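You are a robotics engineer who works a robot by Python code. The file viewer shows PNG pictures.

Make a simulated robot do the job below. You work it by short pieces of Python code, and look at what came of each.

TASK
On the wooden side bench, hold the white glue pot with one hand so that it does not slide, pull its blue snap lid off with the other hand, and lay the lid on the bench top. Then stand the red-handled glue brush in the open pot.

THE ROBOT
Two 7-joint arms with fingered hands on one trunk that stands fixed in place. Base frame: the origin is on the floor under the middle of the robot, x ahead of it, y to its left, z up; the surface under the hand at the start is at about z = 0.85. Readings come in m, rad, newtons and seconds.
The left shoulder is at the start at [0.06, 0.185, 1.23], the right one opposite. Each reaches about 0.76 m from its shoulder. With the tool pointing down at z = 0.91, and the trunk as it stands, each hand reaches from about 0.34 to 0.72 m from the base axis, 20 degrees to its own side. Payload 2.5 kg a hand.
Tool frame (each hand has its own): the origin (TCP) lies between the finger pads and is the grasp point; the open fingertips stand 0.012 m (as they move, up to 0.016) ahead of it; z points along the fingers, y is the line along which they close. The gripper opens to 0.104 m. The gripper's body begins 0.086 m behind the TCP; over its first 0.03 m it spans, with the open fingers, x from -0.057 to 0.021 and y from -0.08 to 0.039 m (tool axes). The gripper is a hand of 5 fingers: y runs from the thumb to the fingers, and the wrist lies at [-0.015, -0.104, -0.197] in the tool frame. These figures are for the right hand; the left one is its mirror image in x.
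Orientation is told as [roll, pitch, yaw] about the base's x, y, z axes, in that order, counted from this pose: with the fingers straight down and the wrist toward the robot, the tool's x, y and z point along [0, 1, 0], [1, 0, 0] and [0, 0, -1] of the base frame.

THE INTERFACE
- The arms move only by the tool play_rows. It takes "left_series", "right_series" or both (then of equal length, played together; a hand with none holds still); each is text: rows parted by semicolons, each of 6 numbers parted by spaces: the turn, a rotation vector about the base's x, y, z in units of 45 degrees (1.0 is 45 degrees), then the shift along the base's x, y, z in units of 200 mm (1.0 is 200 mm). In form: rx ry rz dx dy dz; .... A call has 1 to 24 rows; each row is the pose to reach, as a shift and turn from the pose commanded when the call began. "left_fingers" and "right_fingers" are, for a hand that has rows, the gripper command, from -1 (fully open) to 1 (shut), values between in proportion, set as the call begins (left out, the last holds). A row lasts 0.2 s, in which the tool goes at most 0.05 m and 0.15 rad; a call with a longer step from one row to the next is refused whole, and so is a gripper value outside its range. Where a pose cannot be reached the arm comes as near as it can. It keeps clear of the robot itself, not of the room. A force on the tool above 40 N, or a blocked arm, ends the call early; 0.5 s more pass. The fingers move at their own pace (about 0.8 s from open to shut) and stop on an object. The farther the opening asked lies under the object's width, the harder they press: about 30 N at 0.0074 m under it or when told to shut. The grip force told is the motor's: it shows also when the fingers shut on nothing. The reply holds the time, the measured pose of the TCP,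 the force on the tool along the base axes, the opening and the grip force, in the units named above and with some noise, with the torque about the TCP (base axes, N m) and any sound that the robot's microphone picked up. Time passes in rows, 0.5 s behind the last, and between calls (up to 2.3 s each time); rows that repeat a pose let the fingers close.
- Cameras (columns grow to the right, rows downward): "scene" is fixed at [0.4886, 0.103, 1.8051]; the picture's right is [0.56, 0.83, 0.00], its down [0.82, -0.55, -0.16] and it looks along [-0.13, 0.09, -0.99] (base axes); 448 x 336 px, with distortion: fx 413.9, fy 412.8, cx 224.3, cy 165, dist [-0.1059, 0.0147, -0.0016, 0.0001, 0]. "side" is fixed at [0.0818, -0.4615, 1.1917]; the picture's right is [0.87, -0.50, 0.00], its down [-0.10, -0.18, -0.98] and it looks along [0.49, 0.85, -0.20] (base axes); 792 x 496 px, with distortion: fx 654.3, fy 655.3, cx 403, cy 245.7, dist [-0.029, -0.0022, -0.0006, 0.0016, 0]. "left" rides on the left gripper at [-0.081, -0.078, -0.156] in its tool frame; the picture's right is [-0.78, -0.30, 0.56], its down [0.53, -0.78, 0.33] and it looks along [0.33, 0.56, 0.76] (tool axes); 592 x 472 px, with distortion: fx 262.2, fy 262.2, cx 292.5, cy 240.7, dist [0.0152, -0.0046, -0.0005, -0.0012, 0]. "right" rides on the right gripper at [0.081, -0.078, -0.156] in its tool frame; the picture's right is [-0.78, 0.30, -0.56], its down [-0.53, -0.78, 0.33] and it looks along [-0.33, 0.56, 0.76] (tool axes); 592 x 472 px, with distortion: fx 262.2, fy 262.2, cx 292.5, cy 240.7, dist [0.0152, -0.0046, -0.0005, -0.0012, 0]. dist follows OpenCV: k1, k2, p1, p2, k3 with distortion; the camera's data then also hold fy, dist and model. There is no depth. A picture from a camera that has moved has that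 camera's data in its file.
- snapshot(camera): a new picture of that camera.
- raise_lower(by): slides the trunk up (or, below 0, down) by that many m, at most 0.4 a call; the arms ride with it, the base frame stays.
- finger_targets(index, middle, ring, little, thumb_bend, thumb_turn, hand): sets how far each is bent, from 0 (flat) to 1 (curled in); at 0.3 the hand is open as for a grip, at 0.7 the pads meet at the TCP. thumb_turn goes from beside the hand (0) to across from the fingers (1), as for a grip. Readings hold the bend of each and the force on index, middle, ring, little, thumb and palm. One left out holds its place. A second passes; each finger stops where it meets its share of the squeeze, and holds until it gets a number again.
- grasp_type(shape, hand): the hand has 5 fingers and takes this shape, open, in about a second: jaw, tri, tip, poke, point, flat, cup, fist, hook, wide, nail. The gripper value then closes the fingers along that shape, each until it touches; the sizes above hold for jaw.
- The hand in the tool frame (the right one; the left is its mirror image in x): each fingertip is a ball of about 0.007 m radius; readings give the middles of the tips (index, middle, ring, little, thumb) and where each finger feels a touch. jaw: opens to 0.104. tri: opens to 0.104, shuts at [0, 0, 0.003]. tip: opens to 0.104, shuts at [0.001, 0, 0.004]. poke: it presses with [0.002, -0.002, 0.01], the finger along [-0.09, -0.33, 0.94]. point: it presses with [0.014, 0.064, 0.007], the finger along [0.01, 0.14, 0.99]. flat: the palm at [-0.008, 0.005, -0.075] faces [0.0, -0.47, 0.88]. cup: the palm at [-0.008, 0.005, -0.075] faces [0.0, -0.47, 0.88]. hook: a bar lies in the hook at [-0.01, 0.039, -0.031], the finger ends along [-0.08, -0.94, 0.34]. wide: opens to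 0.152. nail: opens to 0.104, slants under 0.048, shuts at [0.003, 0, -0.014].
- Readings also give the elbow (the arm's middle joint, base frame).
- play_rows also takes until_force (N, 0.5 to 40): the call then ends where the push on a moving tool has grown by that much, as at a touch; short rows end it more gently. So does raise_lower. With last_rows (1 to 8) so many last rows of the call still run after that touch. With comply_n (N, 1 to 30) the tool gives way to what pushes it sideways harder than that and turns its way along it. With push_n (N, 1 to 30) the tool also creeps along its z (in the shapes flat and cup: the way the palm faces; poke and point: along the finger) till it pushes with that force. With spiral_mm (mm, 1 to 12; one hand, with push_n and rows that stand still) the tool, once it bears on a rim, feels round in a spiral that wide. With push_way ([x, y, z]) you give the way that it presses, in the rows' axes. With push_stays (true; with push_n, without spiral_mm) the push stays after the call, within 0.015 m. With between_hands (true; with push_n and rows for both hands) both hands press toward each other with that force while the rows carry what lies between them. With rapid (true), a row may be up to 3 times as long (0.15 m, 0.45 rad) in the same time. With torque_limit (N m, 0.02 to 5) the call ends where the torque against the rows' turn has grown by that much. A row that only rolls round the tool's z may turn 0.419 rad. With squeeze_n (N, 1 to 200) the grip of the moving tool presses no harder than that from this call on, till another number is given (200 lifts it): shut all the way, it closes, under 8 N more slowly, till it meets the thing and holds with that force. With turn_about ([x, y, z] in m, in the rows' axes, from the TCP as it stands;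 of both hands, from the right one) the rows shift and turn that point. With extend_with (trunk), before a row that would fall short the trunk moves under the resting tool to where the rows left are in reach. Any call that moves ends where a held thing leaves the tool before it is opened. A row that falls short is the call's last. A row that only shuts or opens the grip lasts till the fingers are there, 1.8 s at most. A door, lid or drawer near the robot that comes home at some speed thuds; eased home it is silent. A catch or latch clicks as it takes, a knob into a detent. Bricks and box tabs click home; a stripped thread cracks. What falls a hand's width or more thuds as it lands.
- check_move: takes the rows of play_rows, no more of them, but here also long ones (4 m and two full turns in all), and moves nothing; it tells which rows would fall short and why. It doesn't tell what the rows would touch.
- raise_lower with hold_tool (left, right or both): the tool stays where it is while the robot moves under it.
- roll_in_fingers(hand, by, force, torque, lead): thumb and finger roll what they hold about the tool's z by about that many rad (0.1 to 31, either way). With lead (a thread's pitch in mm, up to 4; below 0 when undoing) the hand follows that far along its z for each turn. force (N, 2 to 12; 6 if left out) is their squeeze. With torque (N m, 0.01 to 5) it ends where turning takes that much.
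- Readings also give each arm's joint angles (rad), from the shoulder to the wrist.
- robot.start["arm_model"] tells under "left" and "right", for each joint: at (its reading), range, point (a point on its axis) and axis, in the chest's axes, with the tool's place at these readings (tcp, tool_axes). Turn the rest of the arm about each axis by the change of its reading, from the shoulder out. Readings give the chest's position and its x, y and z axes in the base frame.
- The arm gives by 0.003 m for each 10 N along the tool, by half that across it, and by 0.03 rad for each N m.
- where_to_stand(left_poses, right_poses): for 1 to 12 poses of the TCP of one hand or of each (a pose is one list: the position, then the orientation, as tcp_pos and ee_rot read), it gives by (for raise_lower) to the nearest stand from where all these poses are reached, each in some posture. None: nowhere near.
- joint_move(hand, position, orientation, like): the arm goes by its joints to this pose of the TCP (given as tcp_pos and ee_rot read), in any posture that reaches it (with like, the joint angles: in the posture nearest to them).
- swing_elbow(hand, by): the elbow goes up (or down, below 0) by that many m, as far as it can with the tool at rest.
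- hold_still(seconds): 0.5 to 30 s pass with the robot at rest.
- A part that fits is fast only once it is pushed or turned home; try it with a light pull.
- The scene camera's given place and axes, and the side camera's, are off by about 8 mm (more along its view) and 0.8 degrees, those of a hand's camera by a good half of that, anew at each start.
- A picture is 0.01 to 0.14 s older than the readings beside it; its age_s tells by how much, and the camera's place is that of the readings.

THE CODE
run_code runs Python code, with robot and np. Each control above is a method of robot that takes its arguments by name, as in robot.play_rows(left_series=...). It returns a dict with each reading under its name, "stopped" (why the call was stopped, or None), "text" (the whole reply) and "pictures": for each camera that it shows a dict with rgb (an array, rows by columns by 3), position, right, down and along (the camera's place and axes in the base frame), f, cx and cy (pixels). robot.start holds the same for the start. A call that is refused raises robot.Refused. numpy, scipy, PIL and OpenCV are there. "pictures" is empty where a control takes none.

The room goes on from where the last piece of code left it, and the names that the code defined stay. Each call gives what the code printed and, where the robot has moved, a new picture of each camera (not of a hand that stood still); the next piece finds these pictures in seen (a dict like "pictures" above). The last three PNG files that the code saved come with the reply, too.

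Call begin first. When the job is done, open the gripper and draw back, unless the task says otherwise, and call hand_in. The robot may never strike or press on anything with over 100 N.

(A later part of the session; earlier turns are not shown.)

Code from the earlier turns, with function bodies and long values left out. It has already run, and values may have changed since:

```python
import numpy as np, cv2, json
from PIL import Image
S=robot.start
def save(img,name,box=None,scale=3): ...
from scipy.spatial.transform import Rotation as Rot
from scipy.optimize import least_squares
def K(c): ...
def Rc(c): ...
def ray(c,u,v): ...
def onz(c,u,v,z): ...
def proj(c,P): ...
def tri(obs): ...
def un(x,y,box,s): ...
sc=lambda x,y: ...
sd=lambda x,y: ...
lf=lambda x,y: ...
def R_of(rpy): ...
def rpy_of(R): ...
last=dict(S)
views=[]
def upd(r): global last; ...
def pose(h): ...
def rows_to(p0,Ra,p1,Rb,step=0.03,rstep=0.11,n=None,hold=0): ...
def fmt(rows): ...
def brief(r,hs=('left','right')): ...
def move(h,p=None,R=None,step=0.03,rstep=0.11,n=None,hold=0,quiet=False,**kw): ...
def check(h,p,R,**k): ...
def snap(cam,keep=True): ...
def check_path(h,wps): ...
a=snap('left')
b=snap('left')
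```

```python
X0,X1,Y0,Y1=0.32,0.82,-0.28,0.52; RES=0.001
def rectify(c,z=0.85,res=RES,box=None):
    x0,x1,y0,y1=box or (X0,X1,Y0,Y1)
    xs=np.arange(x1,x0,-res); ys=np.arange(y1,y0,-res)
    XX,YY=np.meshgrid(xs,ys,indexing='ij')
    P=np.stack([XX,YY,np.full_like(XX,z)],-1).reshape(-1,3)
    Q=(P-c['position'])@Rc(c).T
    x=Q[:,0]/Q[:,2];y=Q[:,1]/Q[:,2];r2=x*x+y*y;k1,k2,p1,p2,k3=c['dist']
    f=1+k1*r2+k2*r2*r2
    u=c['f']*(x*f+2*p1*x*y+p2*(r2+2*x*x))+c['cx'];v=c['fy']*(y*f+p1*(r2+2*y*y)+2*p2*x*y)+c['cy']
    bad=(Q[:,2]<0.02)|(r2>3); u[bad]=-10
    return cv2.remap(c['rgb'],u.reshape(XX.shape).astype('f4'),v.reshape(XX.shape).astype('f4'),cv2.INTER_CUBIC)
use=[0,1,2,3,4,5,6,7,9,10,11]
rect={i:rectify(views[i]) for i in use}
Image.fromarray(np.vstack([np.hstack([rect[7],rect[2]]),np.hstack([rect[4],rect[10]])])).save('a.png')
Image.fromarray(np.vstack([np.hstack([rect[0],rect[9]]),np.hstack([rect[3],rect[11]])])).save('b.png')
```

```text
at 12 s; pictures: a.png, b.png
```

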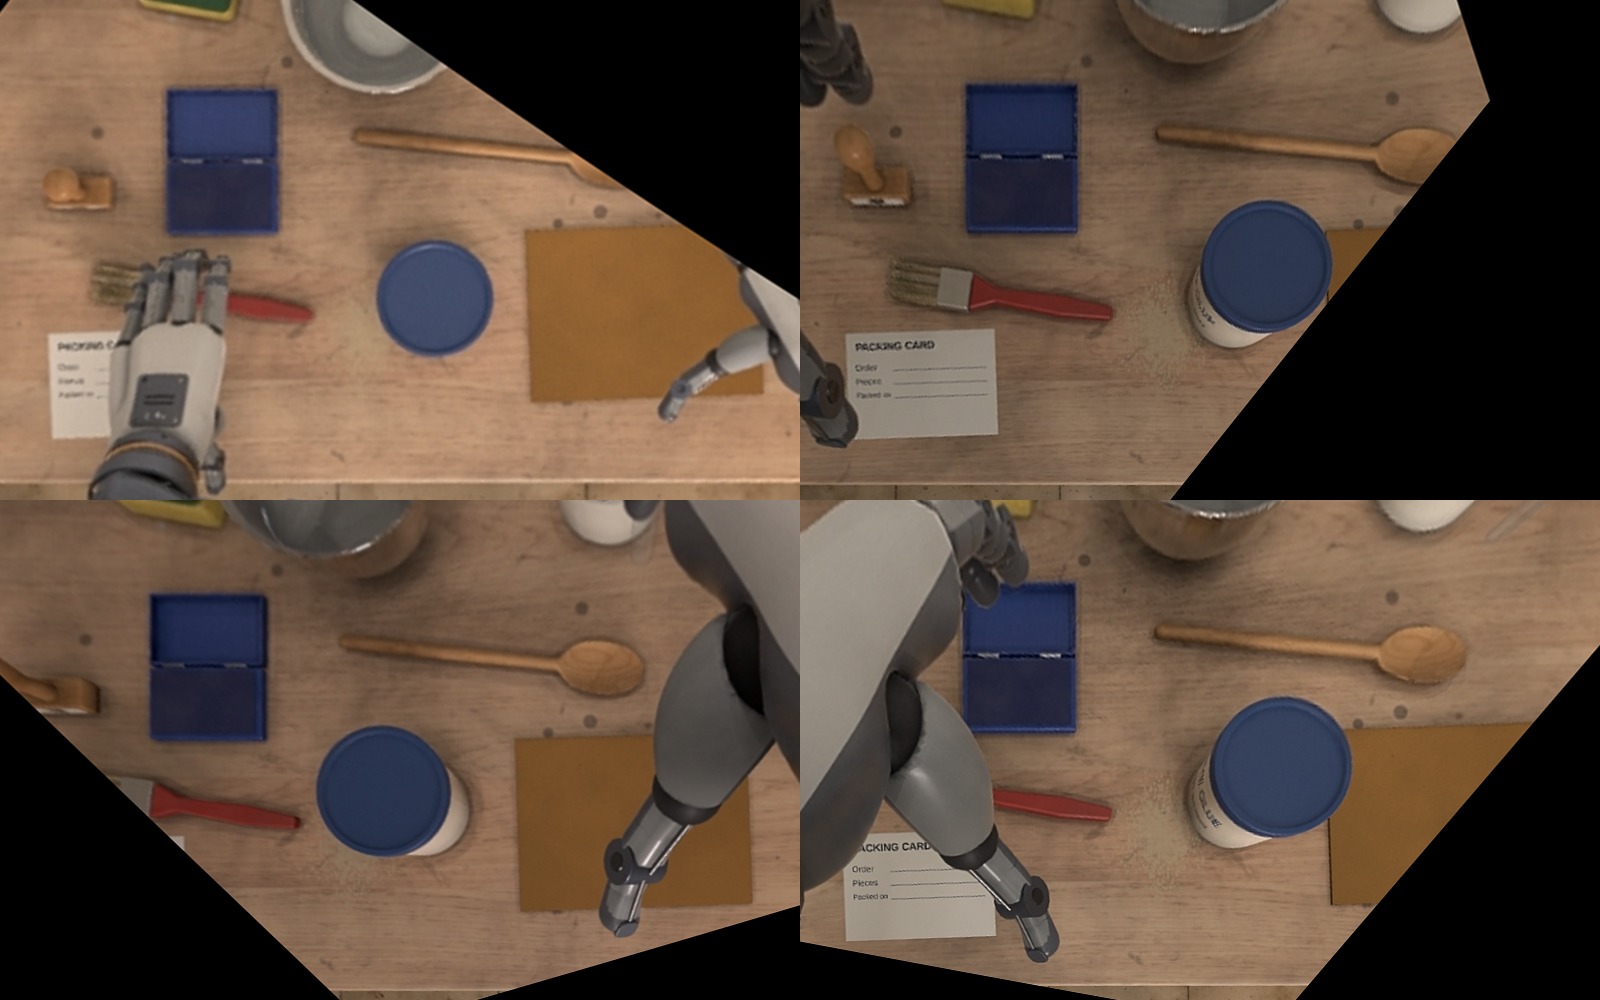

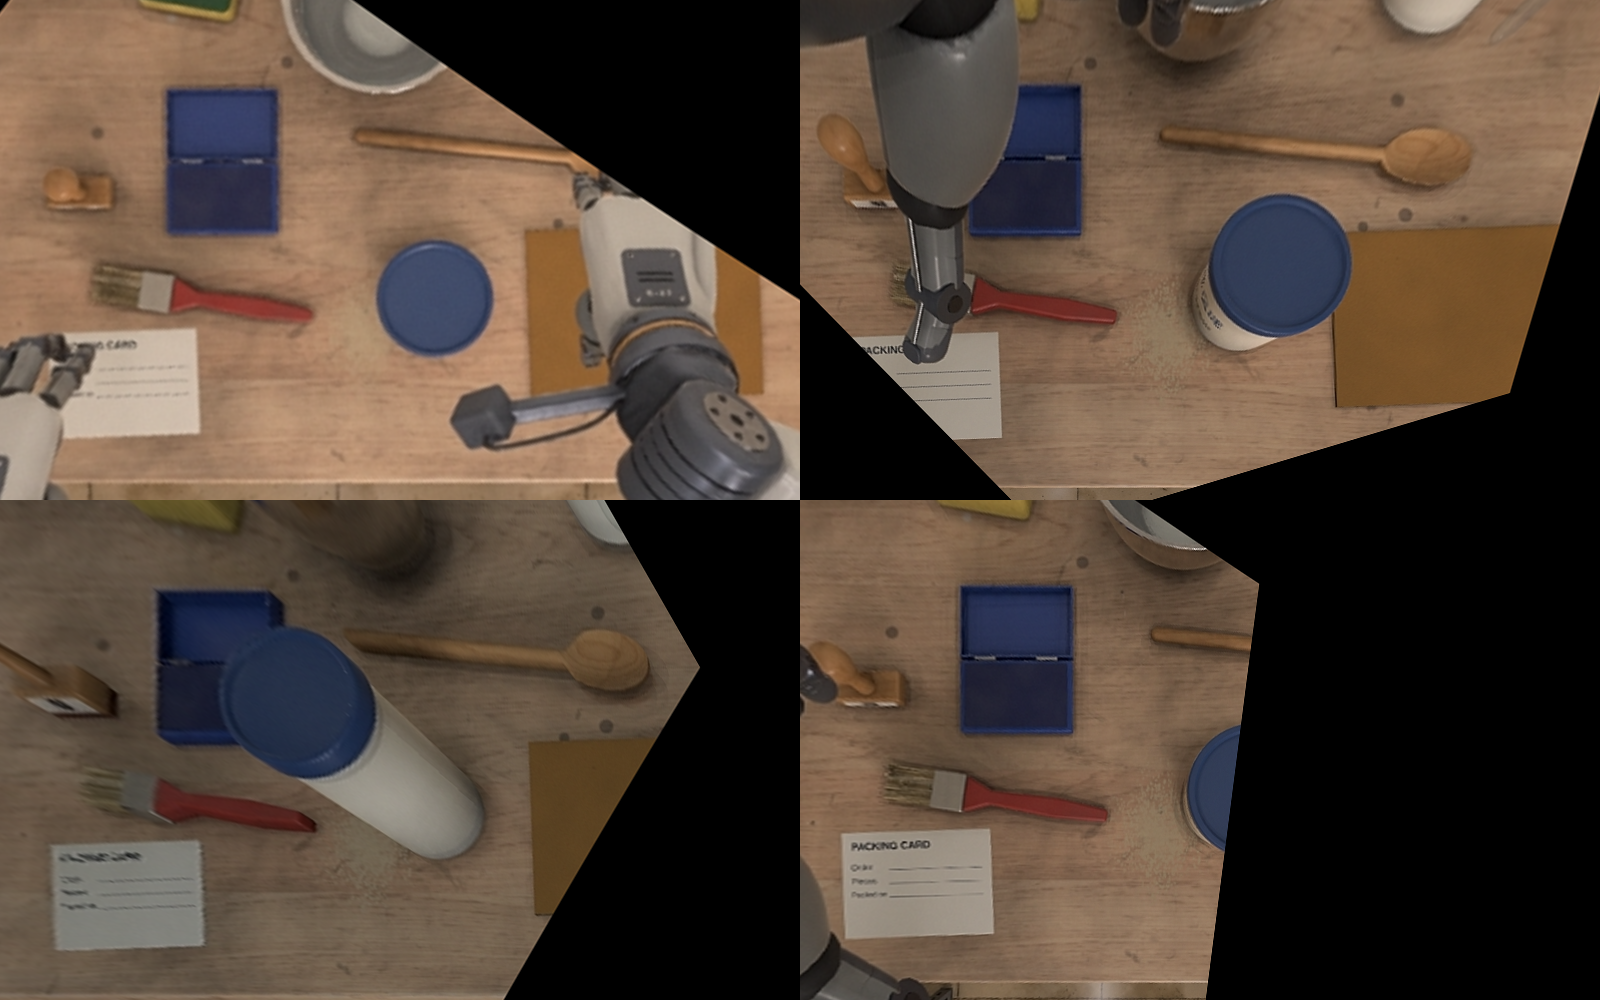

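```python
# landmarks: (ref view, col,row) in rectified images
LM=[(0,97,132),(0,287,62),(9,597,100),(9,605,215),(9,563,227),(2,194,329),(2,198,434),(11,42,333),(11,46,438),(4,516,239),(4,521,411),(4,752,403),(2,338,457),(2,95,345),(2,365,320),(2,150,385),(4,556,410)]
def g(im): 
    x=cv2.cvtColor(im,cv2.COLOR_RGB2GRAY).astype('f4'); return cv2.GaussianBlur(x,(0,0),1.0)
G={i:g(rect[i]) for i in use}
obs=[];init=[]
for j,(ri,cx,cy) in enumerate(LM):
    h=13;s=24
    T=G[ri][cy-h:cy+h+1,cx-h:cx+h+1]
    init.append([X1-cy*RES,Y1-cx*RES]); out=[]
    for i in use:
        y0=max(0,cy-h-s);x0=max(0,cx-h-s)
        W=G[i][y0:cy+h+s+1,x0:cx+h+s+1]
        m=cv2.matchTemplate(W,T,cv2.TM_CCOEFF_NORMED); _,mx,_,(a,b)=cv2.minMaxLoc(m)
        if mx<0.8 or a in(0,m.shape[1]-1) or b in (0,m.shape[0]-1): continue
        da=0.5*(m[b,a-1]-m[b,a+1])/(m[b,a-1]-2*m[b,a]+m[b,a+1]); db=0.5*(m[b-1,a]-m[b+1,a])/(m[b-1,a]-2*m[b,a]+m[b+1,a])
        px=x0+a+da+h;py=y0+b+db+h
        if (rect[i][int(py)-h:int(py)+h,int(px)-h:int(px)+h].sum(-1)==0).any(): continue
        uv=proj(views[i],[X1-py*RES,Y1-px*RES,0.85])[0]
        obs.append((j,i,uv)); out.append((i,round(px-cx,1),round(py-cy,1),round(mx,2)))
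    print(j,[(i,float(a),float(b)) for i,a,b,_ in out])
names=['scene','side','left','right']
def corr(c,d,e=None):
    c2=dict(c);R=Rc(c)
    c2['position']=np.array(c['position'])+R.T@d[:3]
    Rn=Rot.from_rotvec(d[3:]).as_matrix()@R
    if e is not None:
        c2['position']=c2['position']+e[:3]; Rn=Rot.from_rotvec(e[3:]).as_matrix()@Rn
    c2['right'],c2['down'],c2['along']=Rn
    return c2
hv=[i for i in use if views[i]['name'] in('left','right')]
def unpack(x):
    D={n:x[6*k:6*k+6] for k,n in enumerate(names)}; z=x[24]; L=x[25:25+2*len(LM)].reshape(-1,2)
    E={i:x[25+2*len(LM)+6*k:][:6] for k,i in enumerate(hv)}
    return D,z,L,E
def res(x):
    D,z,L,E=unpack(x); C={i:corr(views[i],D[views[i]['name']],E.get(i)) for i in use}
    r=[(proj(C[i],[L[j,0],L[j,1],z])[0]-uv)/0.4 for j,i,uv in obs]
    for n in names:
        s=1 if n in('scene','side') else 0.6
        r.append(D[n][:3]/(0.006*s)); r.append(D[n][3:]/(0.01*s))
    for i in hv: r.append(E[i][:3]/0.0004); r.append(E[i][3:]/0.001)
    return np.concatenate(r)
x0=np.r_[np.zeros(24),0.85,np.ravel(init),np.zeros(6*len(hv))]
sol=least_squares(res,x0,loss='soft_l1',f_scale=2,x_scale=0.01)
D,ZT,L,E=unpack(sol.x); print(D,ZT)
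rr=res(sol.x)[:2*len(obs)].reshape(-1,2)*0.4; print(np.median(np.abs(rr)),[(o[0],o[1],r_) for o,r_ in zip(obs,rr) if np.abs(r_).max()>1.2])
cov=np.linalg.inv(sol.jac.T@sol.jac); print(np.sqrt(np.diag(cov))[:31])
```

```text
0 [(0, 0.0, 0.0), (2, -1.7000000476837158, -1.100000023841858), (3, 5.699999809265137, 12.199999809265137), (4, -11.899999618530273, 6.699999809265137), (6, -3.5, -1.7000000476837158), (7, -0.10000000149011612, -0.10000000149011612), (11, -5.599999904632568, -0.699999988079071)]
1 [(0, -0.0, -0.0), (1, -9.5, 11.0), (2, -0.800000011920929, -0.8999999761581421), (3, 5.699999809265137, 13.5), (4, -10.399999618530273, 7.900000095367432), (5, -19.0, 0.5), (6, -2.200000047683716, -1.7999999523162842), (7, -0.0, -0.0), (9, 3.0999999046325684, 1.2999999523162842), (10, -2.9000000953674316, -1.899999976158142), (11, -4.699999809265137, 0.10000000149011612)]
2 [(1, -18.100000381469727, 10.100000381469727), (2, -5.099999904632568, -1.7000000476837158), (3, 0.30000001192092896, 13.0), (4, -15.600000381469727, 8.199999809265137), (6, -5.400000095367432, -2.0999999046325684), (9, 0.0, -0.0), (10, -5.300000190734863, -2.799999952316284)]
3 [(1, -17.600000381469727, 7.5), (3, 0.8999999761581421, 11.5), (4, -15.199999809265137, 6.599999904632568), (6, -5.800000190734863, -2.5), (7, -5.199999809265137, -3.0), (9, -0.0, -0.0), (10, -5.0, -2.799999952316284)]
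4 [(0, -4.800000190734863, -3.200000047683716), (1, -16.600000381469727, 7.0), (2, -4.699999809265137, -2.700000047683716), (3, 1.2000000476837158, 10.300000190734863), (4, -14.800000190734863, 6.0), (6, -5.199999809265137, -2.5999999046325684), (7, -4.800000190734863, -3.0), (9, 0.0, -0.0), (10, -4.800000190734863, -2.799999952316284)]
5 [(0, 1.7000000476837158, -0.30000001192092896), (2, -0.0, -0.0), (3, 5.400000095367432, 11.899999618530273), (5, -20.700000762939453, 4.900000095367432), (6, -1.7000000476837158, 0.10000000149011612), (9, 3.700000047683716, 3.5), (10, -21.0, -9.800000190734863), (11, -4.300000190734863, -0.10000000149011612)]
6 [(0, 1.899999976158142, -1.0), (2, -0.0, -0.0), (3, 5.800000190734863, 11.300000190734863), (5, -19.799999237060547, 6.199999809265137), (6, -1.7999999523162842, 0.20000000298023224), (9, 3.799999952316284, 3.299999952316284), (10, -2.299999952316284, 1.399999976158142), (11, -4.199999809265137, -0.6000000238418579)]
7 [(2, 4.0, 0.30000001192092896), (3, 9.5, 11.899999618530273), (5, -20.700000762939453, 5.099999904632568), (7, 6.699999809265137, 0.30000001192092896), (11, 0.0, 0.0)]
8 [(11, -0.0, -0.0)]
9 [(0, 10.199999809265137, -9.199999809265137), (1, -1.100000023841858, 0.699999988079071), (3, 15.199999809265137, 3.9000000953674316), (4, 0.0, 0.0), (5, -5.800000190734863, -4.300000190734863), (7, 10.0, -8.800000190734863)]
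10 [(1, -1.0, -0.5), (3, 11.300000190734863, 3.299999952316284), (4, 0.0, -0.0), (5, -3.0, -1.2999999523162842), (7, 10.699999809265137, -9.300000190734863), (9, 13.800000190734863, -4.0), (10, 9.300000190734863, -6.300000190734863)]
11 [(0, 11.600000381469727, -10.100000381469727), (1, -3.0999999046325684, -0.8999999761581421), (4, -0.0, -0.10000000149011612), (7, 10.899999618530273, -9.300000190734863)]
12 [(0, 1.100000023841858, -1.7999999523162842), (2, -0.0, 0.0), (3, 7.400000095367432, 11.5), (4, -8.600000381469727, 6.599999904632568), (5, -15.899999618530273, 6.199999809265137), (6, -1.0, 0.6000000238418579), (7, 1.100000023841858, -1.7000000476837158), (9, 3.799999952316284, 3.4000000953674316), (10, -1.399999976158142, 1.399999976158142), (11, -4.5, -0.8999999761581421)]
13 [(2, 0.0, 0.0), (3, 6.400000095367432, 11.699999809265137), (5, -22.700000762939453, 4.800000190734863), (7, 2.0999999046325684, -0.10000000149011612), (10, -3.0999999046325684, 1.100000023841858), (11, -4.300000190734863, -0.30000001192092896)]
14 [(0, 0.699999988079071, -0.699999988079071), (1, -19.799999237060547, -2.9000000953674316), (2, 0.0, -0.0), (6, -1.2999999523162842, 0.20000000298023224), (7, 0.699999988079071, -0.800000011920929), (9, 3.9000000953674316, 3.0999999046325684), (10, -1.399999976158142, 0.5), (11, -3.9000000953674316, -0.10000000149011612)]
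15 [(0, 6.900000095367432, -0.800000011920929), (2, 0.0, 0.0), (3, 23.100000381469727, -2.9000000953674316), (5, -4.5, 5.0), (6, 13.800000190734863, -14.100000381469727), (9, 19.899999618530273, 3.0), (10, -20.100000381469727, 1.899999976158142)]
16 [(0, 5.900000095367432, -6.699999809265137), (1, -1.399999976158142, -0.6000000238418579), (4, -0.0, 0.0), (5, -2.5, -1.100000023841858), (7, 10.300000190734863, -9.100000381469727), (9, 14.5, -4.099999904632568), (10, -9.600000381469727, -6.5)]
{'scene': array([ 0.0013, -0.0052, -0.0017, -0.0051,  0.0031, -0.0049]), 'side': array([-0.0028, -0.0014,  0.0066, -0.0003, -0.0015,  0.0012]), 'left': array([-0.0005,  0.0069, -0.0011,  0.0017, -0.0053, -0.0025]), 'right': array([ 0.0046,  0.0016, -0.0032,  0.0042, -0.0075,  0.0012])} 0.8491833520148623
0.12991476845300554 [(5, 10, array([13.61  ,  4.5461])), (9, 5, array([1.2664, 0.4682])), (10, 3, array([0.7769, 2.1408])), (14, 1, array([ 1.8551, 11.0337])), (15, 2, array([ 4.3287, -2.7466])), (15, 3, array([-10.8346,  -0.1103])), (15, 5, array([-1.7125, -0.8473])), (15, 6, array([-0.1418, 11.1725])), (15, 9, array([-3.1157,  5.3486])), (15, 10, array([20.7116, -6.6426])), (16, 0, array([-0.8916,  1.5767])), (16, 10, array([14.876 , -3.1929]))]
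[0.0038 0.0047 0.0028 0.0049 0.0038 0.0023 0.0021 0.0016 0.0027 0.0015 0.0024 0.0014 0.001  0.001  0.0009 0.002  0.0017 0.002  0.0014 0.0013 0.0012 0.0018
 0.0021 0.0021 0.001  0.0013 0.0012 0.0014 0.0009 0.0015 0.0012]
at 12 s; pictures: none, as the robot has not moved
```

```python
obs=[o for o,r_ in zip(obs,rr) if np.abs(r_).max()<1.2 and o[0]!=15]
sol=least_squares(res,sol.x,loss='soft_l1',f_scale=2,x_scale=0.01)
D,ZT,L,E=unpack(sol.x); print(D,ZT)
C={i:corr(views[i],D[views[i]['name']],E.get(i)) for i in use}
def cal(c,name=None): return corr(c,D[name or c['name']])
def blue_contour(c,center):
    im=cv2.resize(c['rgb'],None,fx=4,fy=4,interpolation=cv2.INTER_CUBIC).astype('f4')
    s=(im[...,2]-im[...,0])
    m=(s>5).astype('u1')
    n,lab=cv2.connectedComponents(m); u,v=proj(c,center)[0]
    u=min(u,c['rgb'].shape[1]-3)
    mm=(lab==lab[int(v*4),int(u*4)]).astype('u1')
    cn=max(cv2.findContours(mm,cv2.RETR_EXTERNAL,cv2.CHAIN_APPROX_NONE)[0],key=len)[:,0]
    return (cn[::6]+.5)/4-.5
from scipy.spatial import ConvexHull
def sil_dist(c,pts3,pts):
    uv=proj(c,pts3); H=ConvexHull(uv); return (pts@H.equations[:,:2].T+H.equations[:,2]).max(1)
th=np.linspace(0,2*np.pi,120,endpoint=False)
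def circ(x,y,z,r): return np.c_[x+r*np.cos(th),y+r*np.sin(th),np.full_like(th,z)]
cons={i:blue_contour(C[i],[0.515,0.085,0.925]) for i in [0,1,2,3,4,5,6,9,10]}
cons[3]=cons[3][(cons[3][:,1]>352)&(cons[3][:,0]>441)&(cons[3][:,0]<541)]
def rl(x): return np.concatenate([sil_dist(C[i],np.r_[circ(x[0],x[1],x[2],x[4]),circ(x[0],x[1],x[3],x[4])],cons[i]) for i in cons])
s2=least_squares(rl,[0.515,0.085,0.927,0.915,0.054],loss='soft_l1',f_scale=0.5,x_scale=0.01); print(s2.x,np.median(np.abs(s2.fun)))
LID=s2.x
def overlay(c,curves,name,box=None,scale=4):
    im=c['rgb']; box=box or (0,0,im.shape[1],im.shape[0])
    im=cv2.resize(im[box[1]:box[3],box[0]:box[2]],None,fx=scale,fy=scale,interpolation=cv2.INTER_CUBIC).copy()
    for P in curves:
        for u,v in proj(c,P):
            if abs(u)<5000 and abs(v)<5000: cv2.circle(im,(int(round((u-box[0]+.5)*scale-.5)),int(round((v-box[1]+.5)*scale-.5))),1,(0,255,0),-1)
    Image.fromarray(im).save(name)
x=LID
cv_=[circ(x[0],x[1],x[2],x[4]),circ(x[0],x[1],x[3],x[4]),circ(x[0],x[1],ZT+0.003,0.047),circ(x[0],x[1],x[3]-0.004,0.05)]
overlay(C[3],cv_,'a.png',box=(425,330,555,450),scale=8)
overlay(C[5],cv_,'b.png',box=(170,270,280,380),scale=8)
```

```text
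{'scene': array([ 0.0016, -0.0042, -0.0016, -0.006 ,  0.0035, -0.0049]), 'side': array([-0.0043, -0.0034,  0.0076,  0.0019, -0.0036,  0.0007]), 'left': array([ 0.0002,  0.0069, -0.001 ,  0.0012, -0.0041, -0.0023]), 'right': array([ 0.0046,  0.0007, -0.0031,  0.0051, -0.0074,  0.0024])} 0.8493741381145243
[0.51   0.0898 0.9243 0.9168 0.0533] 0.19798831662811267
at 12 s; pictures: a.png, b.png
```

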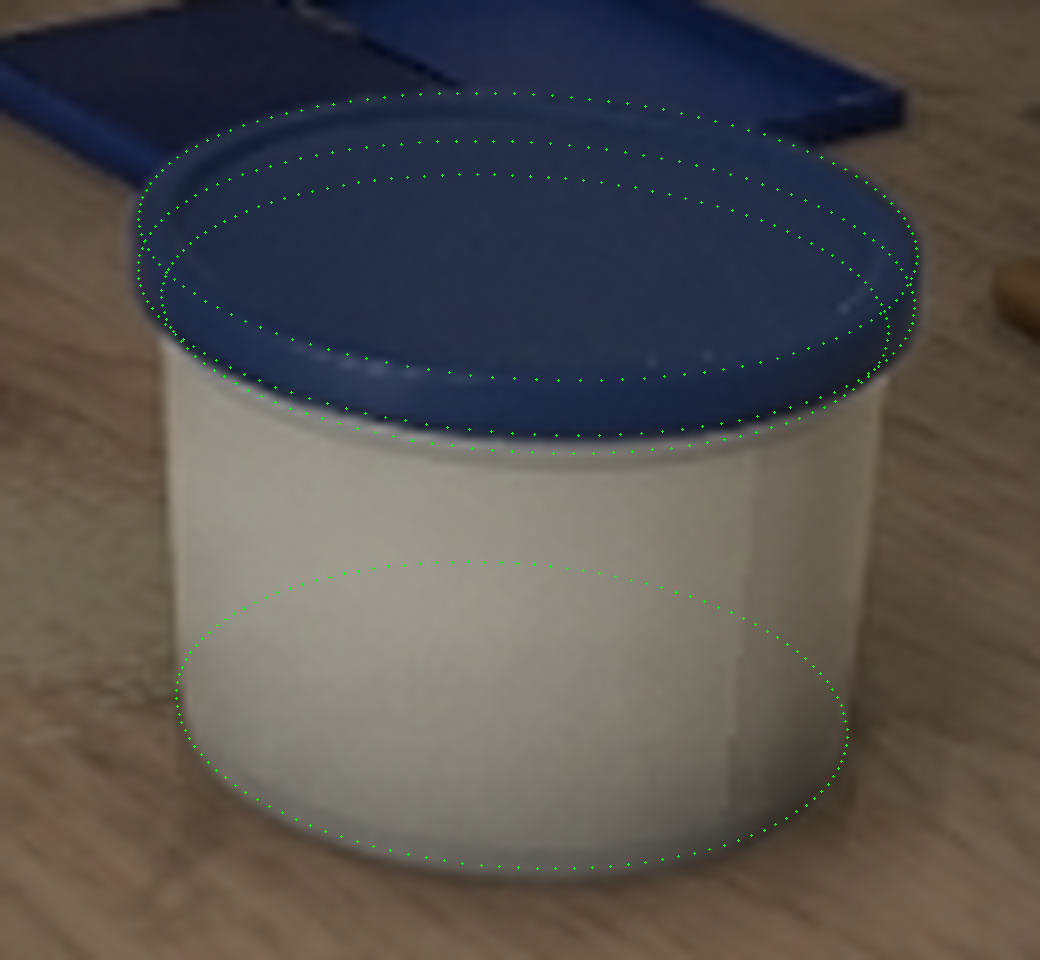

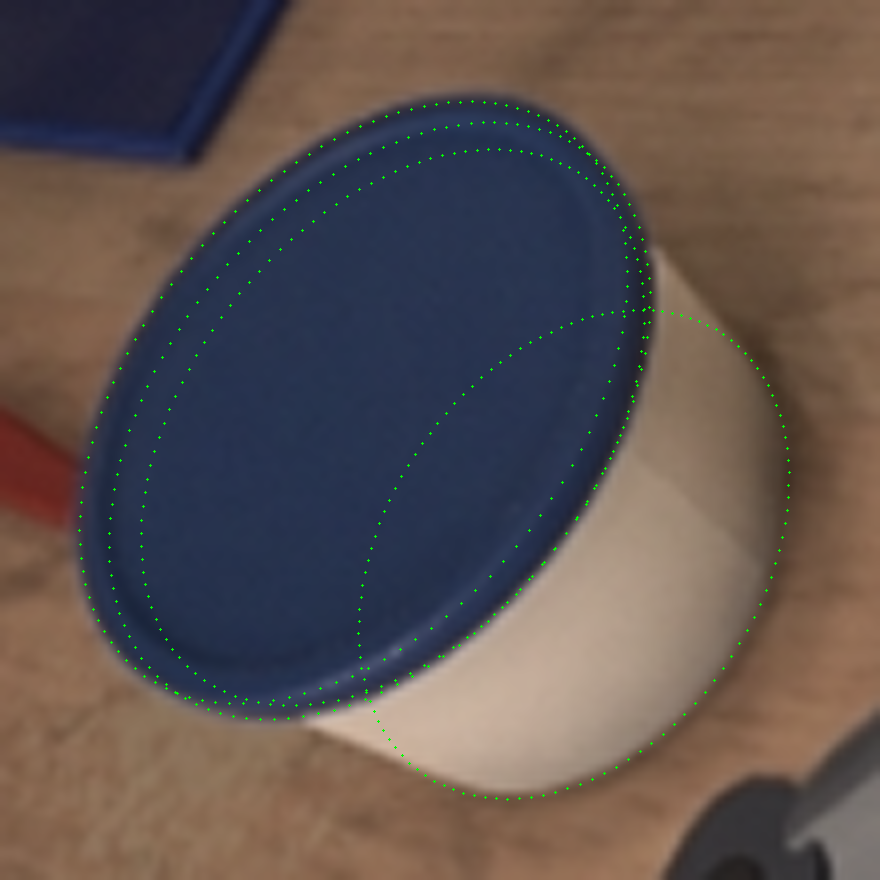

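```python
AM=S['arm_model']
def fk(h,q,chest=None,allp=False):
    m=AM[h]; chest=np.array(last['chest position']) if chest is None else chest
    R=np.eye(3);t=np.zeros(3);pts=[]
    for k in range(7):
        a=np.array(m['axis'][k]);a=a/np.linalg.norm(a);p=np.array(m['point'][k])
        pts.append(R@p+t+chest)
        Rk=Rot.from_rotvec(a*(q[k]-m['at'][k])).as_matrix()
        t=t+R@(p-Rk@p);R=R@Rk
    P=R@np.array(m['tcp'])+t+chest; Rt=R@np.array(m['tool_axes']).T
    return (P,Rt,np.array(pts)) if allp else (P,Rt)
def ik(h,p,R,q0,w=0.01):
    rg=np.array(AM[h]['range']); q0=np.clip(q0,rg[:,0]+1e-3,rg[:,1]-1e-3)
    def f(q):
        P,Rt=fk(h,q); return np.r_[(P-p)*10,Rot.from_matrix(Rt@R.T).as_rotvec()*2,w*(q-q0)]
    s=least_squares(f,q0,bounds=(rg[:,0],rg[:,1])); return s.x,np.linalg.norm(s.fun[:6])
q=np.array(last['right_joint angles']); print(fk('right',q)[0],last['right_tcp_pos'],last['chest position'])
qf=q+np.array([0,0,0,0,np.pi,-2*q[5],np.pi]); print(qf,fk('right',qf)[0])
for roll in [1.05,1.15,1.25]:
  for q0 in (q,qf):
    qq,e=ik('right',np.array([0.51,0.09,0.893]),R_of([roll,0,0]),q0); print(roll,qq,round(e,4),fk('right',qq,allp=True)[2][[3,5]].ravel())
r=move('right',n=1,hold=4,right_fingers=-0.27); print(r['right_fingertips'],r['right_bend'])
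r=move('left',[0.46,0.30,1.03],R_of([-0.6,0,-0.1]),hold=1,left_fingers=-0.40); print(r['left_fingertips'],r['left_bend'])
```

```text
[ 0.5022 -0.0812  1.0379] [0.501, -0.0796, 1.0397] [0.0005, -0.0003, 1.2308]
[ 0.827   1.019  -1.002   1.799   1.5896 -0.442   0.8026] [ 0.5022 -0.0812  1.0379]
1.05 [ 0.565   0.3271 -0.9525  1.3522 -2.2234  0.3363 -2.2077] 0.0002 [ 0.21   -0.2566  1.0167  0.4056 -0.0885  0.9782]
1.05 [ 0.565   0.3271 -0.9525  1.3522  0.9184 -0.3361  0.9337] 0.0002 [ 0.21   -0.2566  1.0167  0.4057 -0.0885  0.9782]
1.15 [ 0.6328  0.3712 -1.1075  1.2897 -1.8408  0.1485 -2.4169] 0.0001 [ 0.2203 -0.2666  1.028   0.4056 -0.0961  0.9599]
1.15 [ 0.6328  0.3712 -1.1076  1.2897  1.3009 -0.1482  0.7247] 0.0001 [ 0.2203 -0.2666  1.028   0.4056 -0.0961  0.9599]
1.25 [ 0.882   0.411  -1.5878  1.2137 -1.9276 -0.2194 -1.93  ] 0.0004 [ 0.2575 -0.2749  1.0682  0.4056 -0.1018  0.9411]
1.25 [ 0.882   0.4111 -1.5879  1.2137  1.214   0.2197  1.2116] 0.0004 [ 0.2575 -0.2749  1.0682  0.4056 -0.1018  0.9411]
t 14.5 stopped: None
  right p [0.501, -0.0797, 1.0397] rpy [1.048, 0.0, -0.002] F [0.0, -0.1, 0.2] T [0.0, -0.04, 0.0] gap 0.0971 grip 0.0 ff [0.0, 0.1, 0.1, 0.0, 0.0, 0.1]
[[0.0067, 0.0543, 0.0039], [-0.011, 0.0565, 0.0043], [-0.0281, 0.0562, -0.0005], [-0.0417, 0.0523, -0.0157], [-0.0005, -0.0562, 0.0032]] [0.33, 0.33, 0.33, 0.36, 0.33, 0.98]
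t 16.8 stopped: None
  left p [0.4599, 0.3004, 1.0315] rpy [-0.601, -0.004, -0.097] F [-0.2, 0.4, 0.3] T [0.0, 0.02, -0.01] gap 0.1047 grip 0.0 ff [0.1, 0.0, 0.0, 0.1, 0.0, 0.0]
[[-0.0061, 0.0594, 0.0019], [0.011, 0.0612, 0.0029], [0.028, 0.0613, -0.0015], [0.0425, 0.0579, -0.0199], [-0.0002, -0.0596, 0.0014]] [0.29, 0.29, 0.29, 0.29, 0.29, 0.97]
at 17 s; pictures: scene, right, left, side
```

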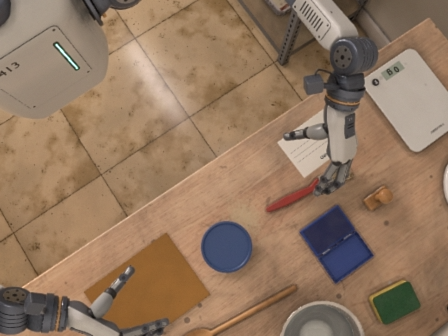

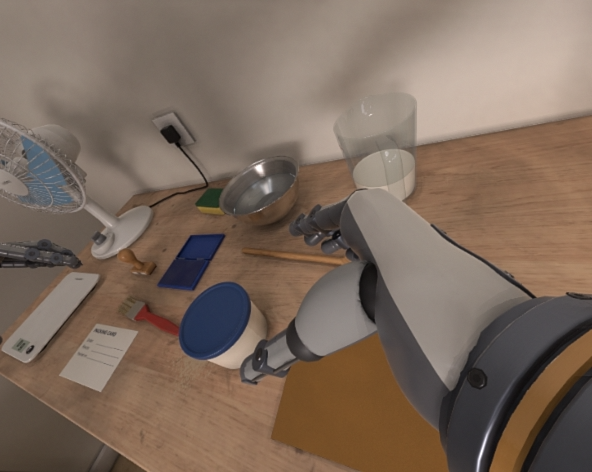

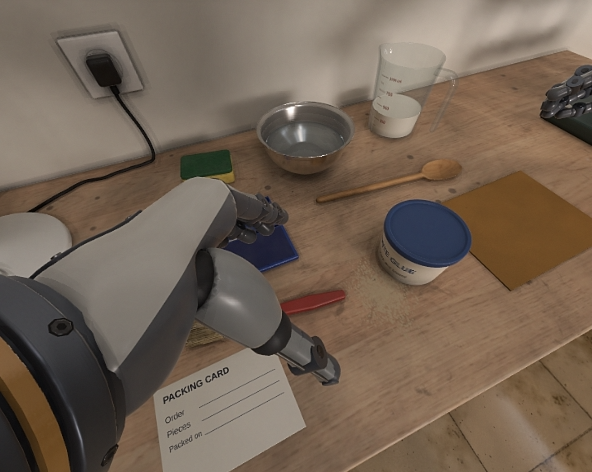

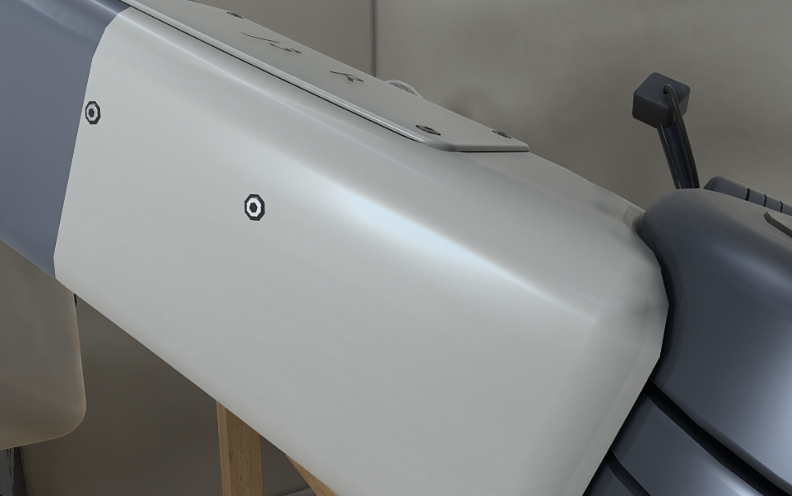

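```python
RR=R_of([1.12,0,0])
check('right',[0.51,-0.03,0.925],RR)
r=move('right',[0.51,-0.03,0.925],RR,step=0.02,hold=1,right_fingers=-1)
print(r['right_joint angles'],r['right_elbow'],r['chest position'])
r=move('left',[0.49,0.27,1.0],R_of([-0.6,0,-0.45]),hold=1,left_fingers=-1)
c=cal(snap('left',False)); save(c['rgb'],'a.png',box=(300,0,592,250),scale=4)
```

```text
every row is in reach
right fingertips at the last pose, as now bent (base frame): [[0.566, -0.024, 0.929], [0.567, -0.032, 0.913], [0.567, -0.043, 0.9], [0.563, -0.063, 0.894], [0.455, -0.028, 0.924]]
t 18.5 stopped: None
  right p [0.5114, -0.0297, 0.926] rpy [1.123, 0.004, 0.0] F [0.2, 0.2, -0.1] T [0.05, -0.02, 0.01] gap 0.152 grip 0.0 ff [0.0, 0.1, 0.1, 0.0, 0.0, 0.0]
[0.574, 0.695, -0.939, 1.478, -1.337, 0.321, -2.852] [0.188, -0.3443, 1.0538] [0.0006, -0.0003, 1.2312]
t 19.8 stopped: None
  left p [0.4886, 0.2714, 1.0008] rpy [-0.595, 0.006, -0.46] F [-0.1, 0.5, 0.2] T [0.02, 0.0, 0.0] gap 0.1519 grip 0.0 ff [0.0, 0.0, 0.0, 0.0, 0.0, 0.0]
at 20 s; pictures: scene, right, left, side, a.png
```

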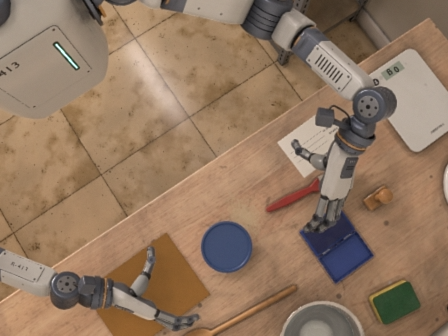

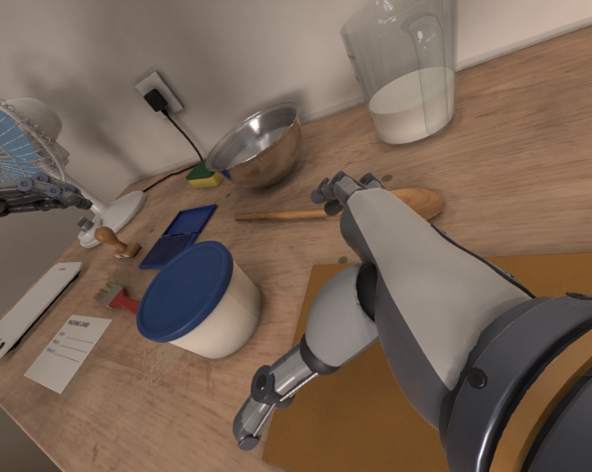

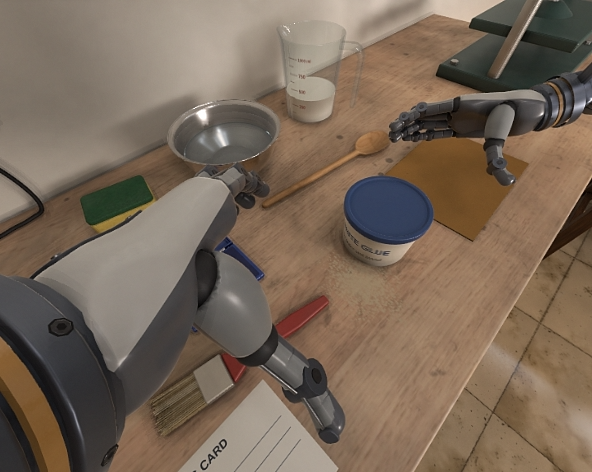

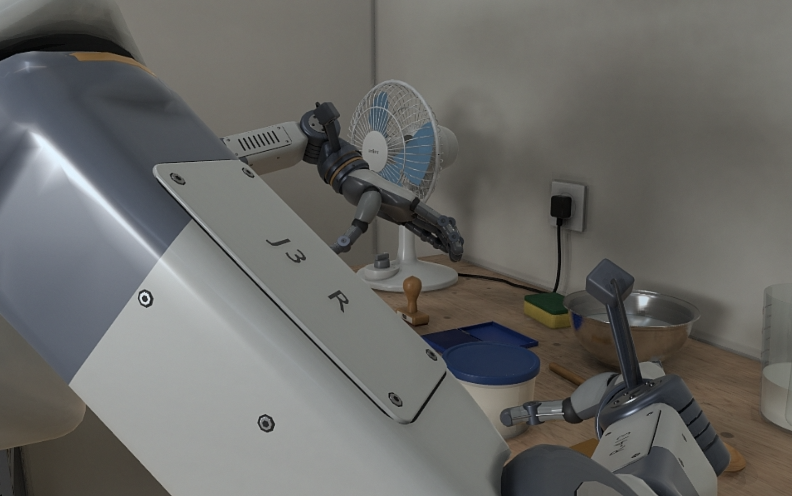

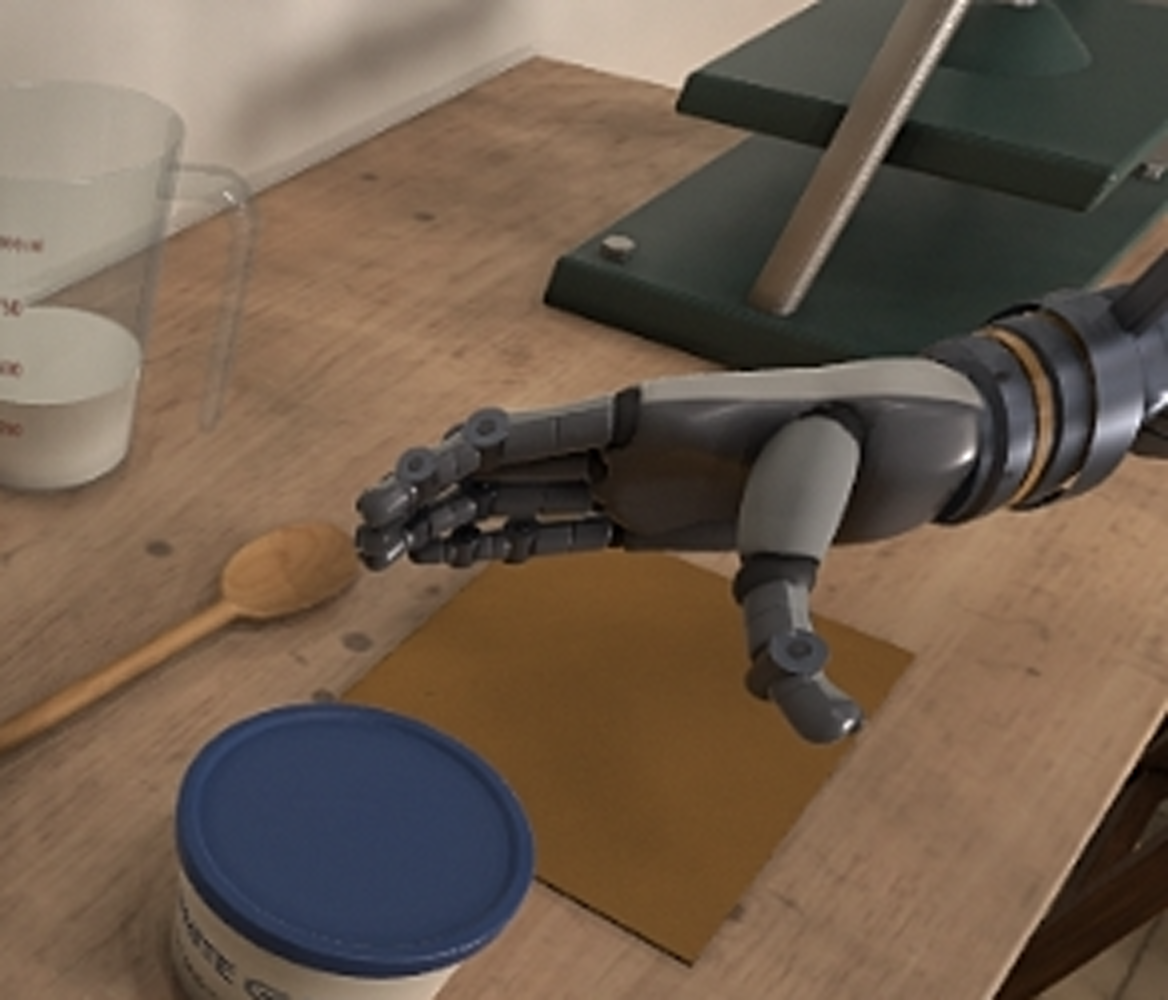

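```python
RR=R_of([1.10,0,0])
check_path('right',[([0.51,0.02,0.895],RR),([0.51,0.05,0.892],RR),([0.51,0.087,0.891],RR)])
r=move('right',[0.51,0.02,0.897],RR,step=0.012,until_force=4)
r=move('right',[0.51,0.06,0.892],RR,step=0.01,until_force=3)
print(r['right_joint angles'],r['right_elbow'],r['chest position'])
c=cal(snap('left',False)); save(c['rgb'],'a.png',box=(310,110,540,290),scale=5)
```

```text
every row is in reach
right fingertips at the last pose, as now bent (base frame): [[0.591, 0.076, 0.902], [0.592, 0.07, 0.886], [0.593, 0.059, 0.873], [0.586, 0.033, 0.867], [0.426, 0.073, 0.897]]
t 22.5 stopped: None
  right p [0.5092, 0.02, 0.8972] rpy [1.097, -0.001, 0.003] F [-0.3, -0.1, -0.2] T [0.01, 0.01, 0.0] gap 0.152 grip 0.0 ff [0.1, 0.0, 0.0, 0.0, 0.0, 0.1]
t 24.5 stopped: None
  right p [0.5107, 0.0585, 0.8904] rpy [1.102, -0.001, -0.006] F [0.1, 0.0, 0.3] T [0.0, -0.03, 0.03] gap 0.152 grip 0.0 ff [0.1, 0.0, 0.0, 0.1, 0.1, 0.0]
[0.632, 0.459, -1.101, 1.353, -1.902, 0.18, -2.353] [0.2109, -0.2884, 1.034] [0.0005, -0.0002, 1.2305]
at 25 s; pictures: scene, right, side, a.png
```

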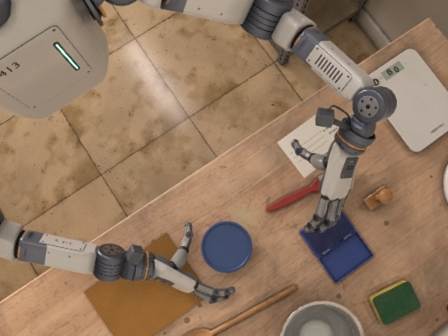

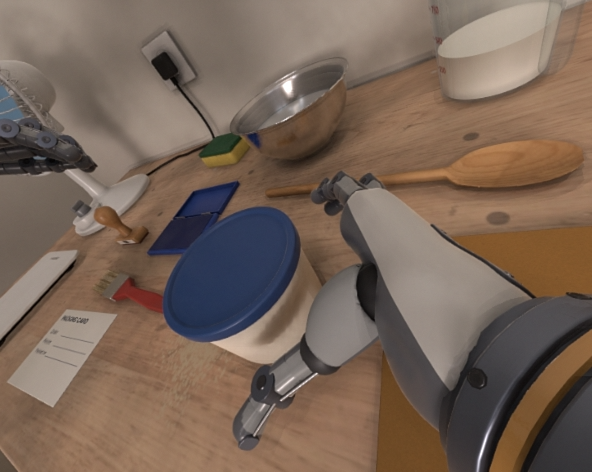

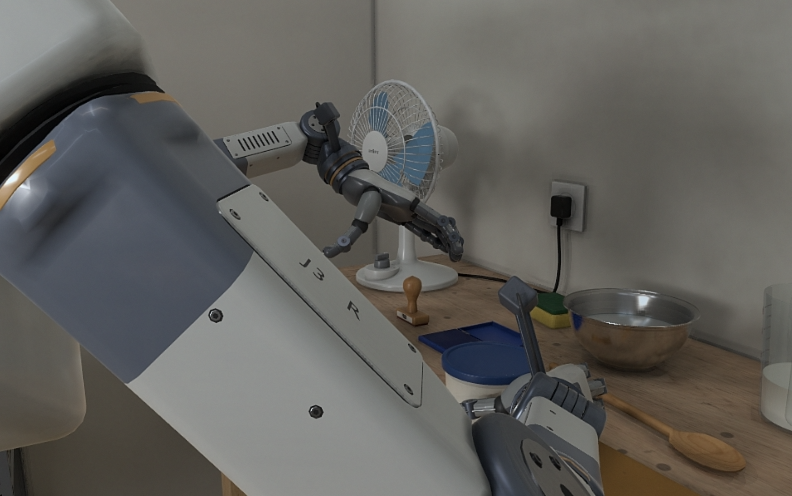

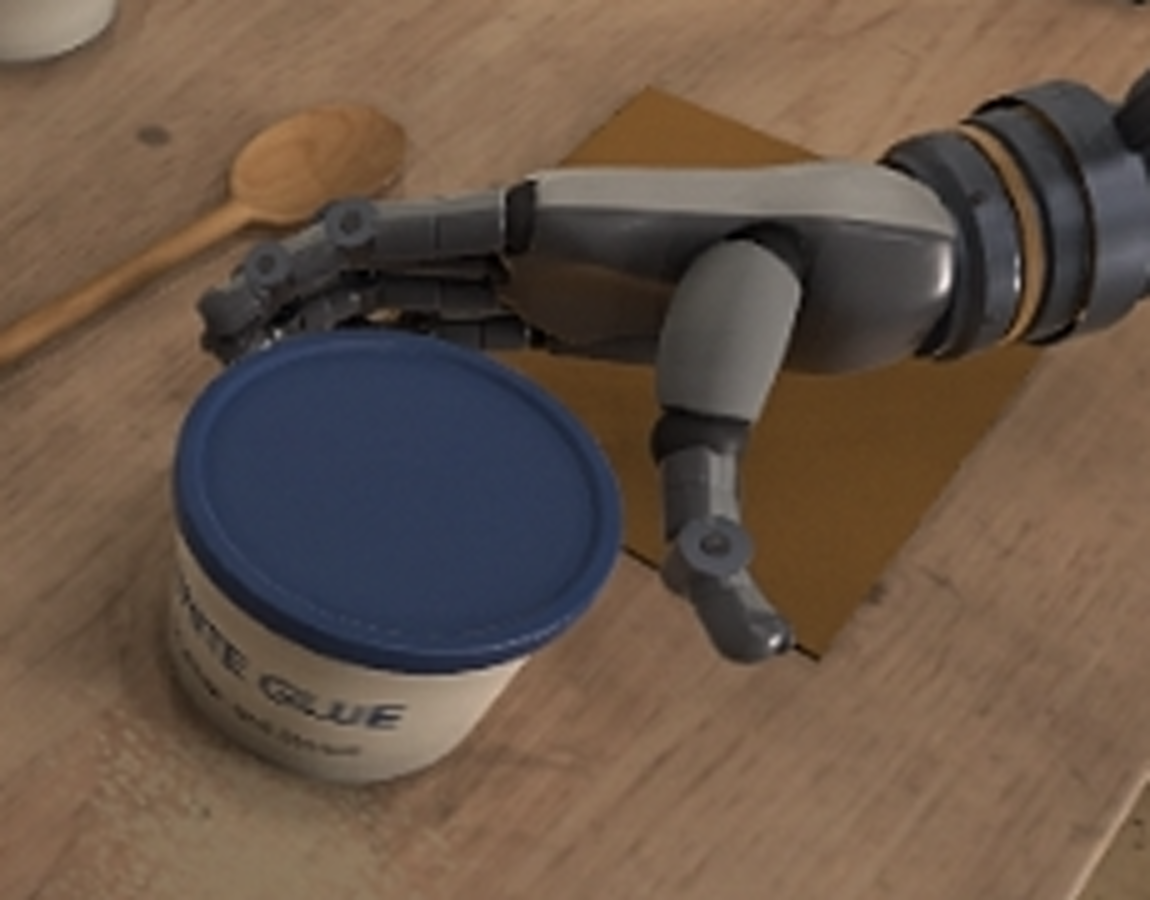

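```python
def tool_of(P,p,R): return R.T@(np.array(P)-p)
p1=np.array(S['right_tcp_pos']);R1=R_of(S['right_ee_rot'])
tips=np.array(S['right_fingertips'])
overlay(C[1],[p1+tips@R1.T],'a.png',box=(220,180,420,400),scale=5)
overlay(C[3],[p1+tips@R1.T],'b.png',box=(500,20,700,180),scale=6)
# side view of the hand in its own y-z plane (x=0) with a 1 cm grid and the pot outline
def toolplane(c,p,R,x=0.0,res=0.0002):
    ys=np.arange(-0.11,0.11,res);zs=np.arange(-0.13,0.03,res)
    ZZ,YY=np.meshgrid(zs,ys,indexing='ij');P=p+np.stack([np.full_like(YY,x),YY,ZZ],-1).reshape(-1,3)@R.T
    uv=proj(c,P).astype('f4').reshape(YY.shape+(2,))
    im=cv2.remap(c['rgb'],uv[...,0],uv[...,1],cv2.INTER_CUBIC); im=np.clip(im*1.6,0,255).astype('u1')
    im[::50,::5]=(0,255,0);im[::5,::50]=(0,255,0)
    return im
Image.fromarray(toolplane(C[3],p1,R1)).save('c.png')
```

```text
at 25 s; pictures: a.png, b.png, c.png
```

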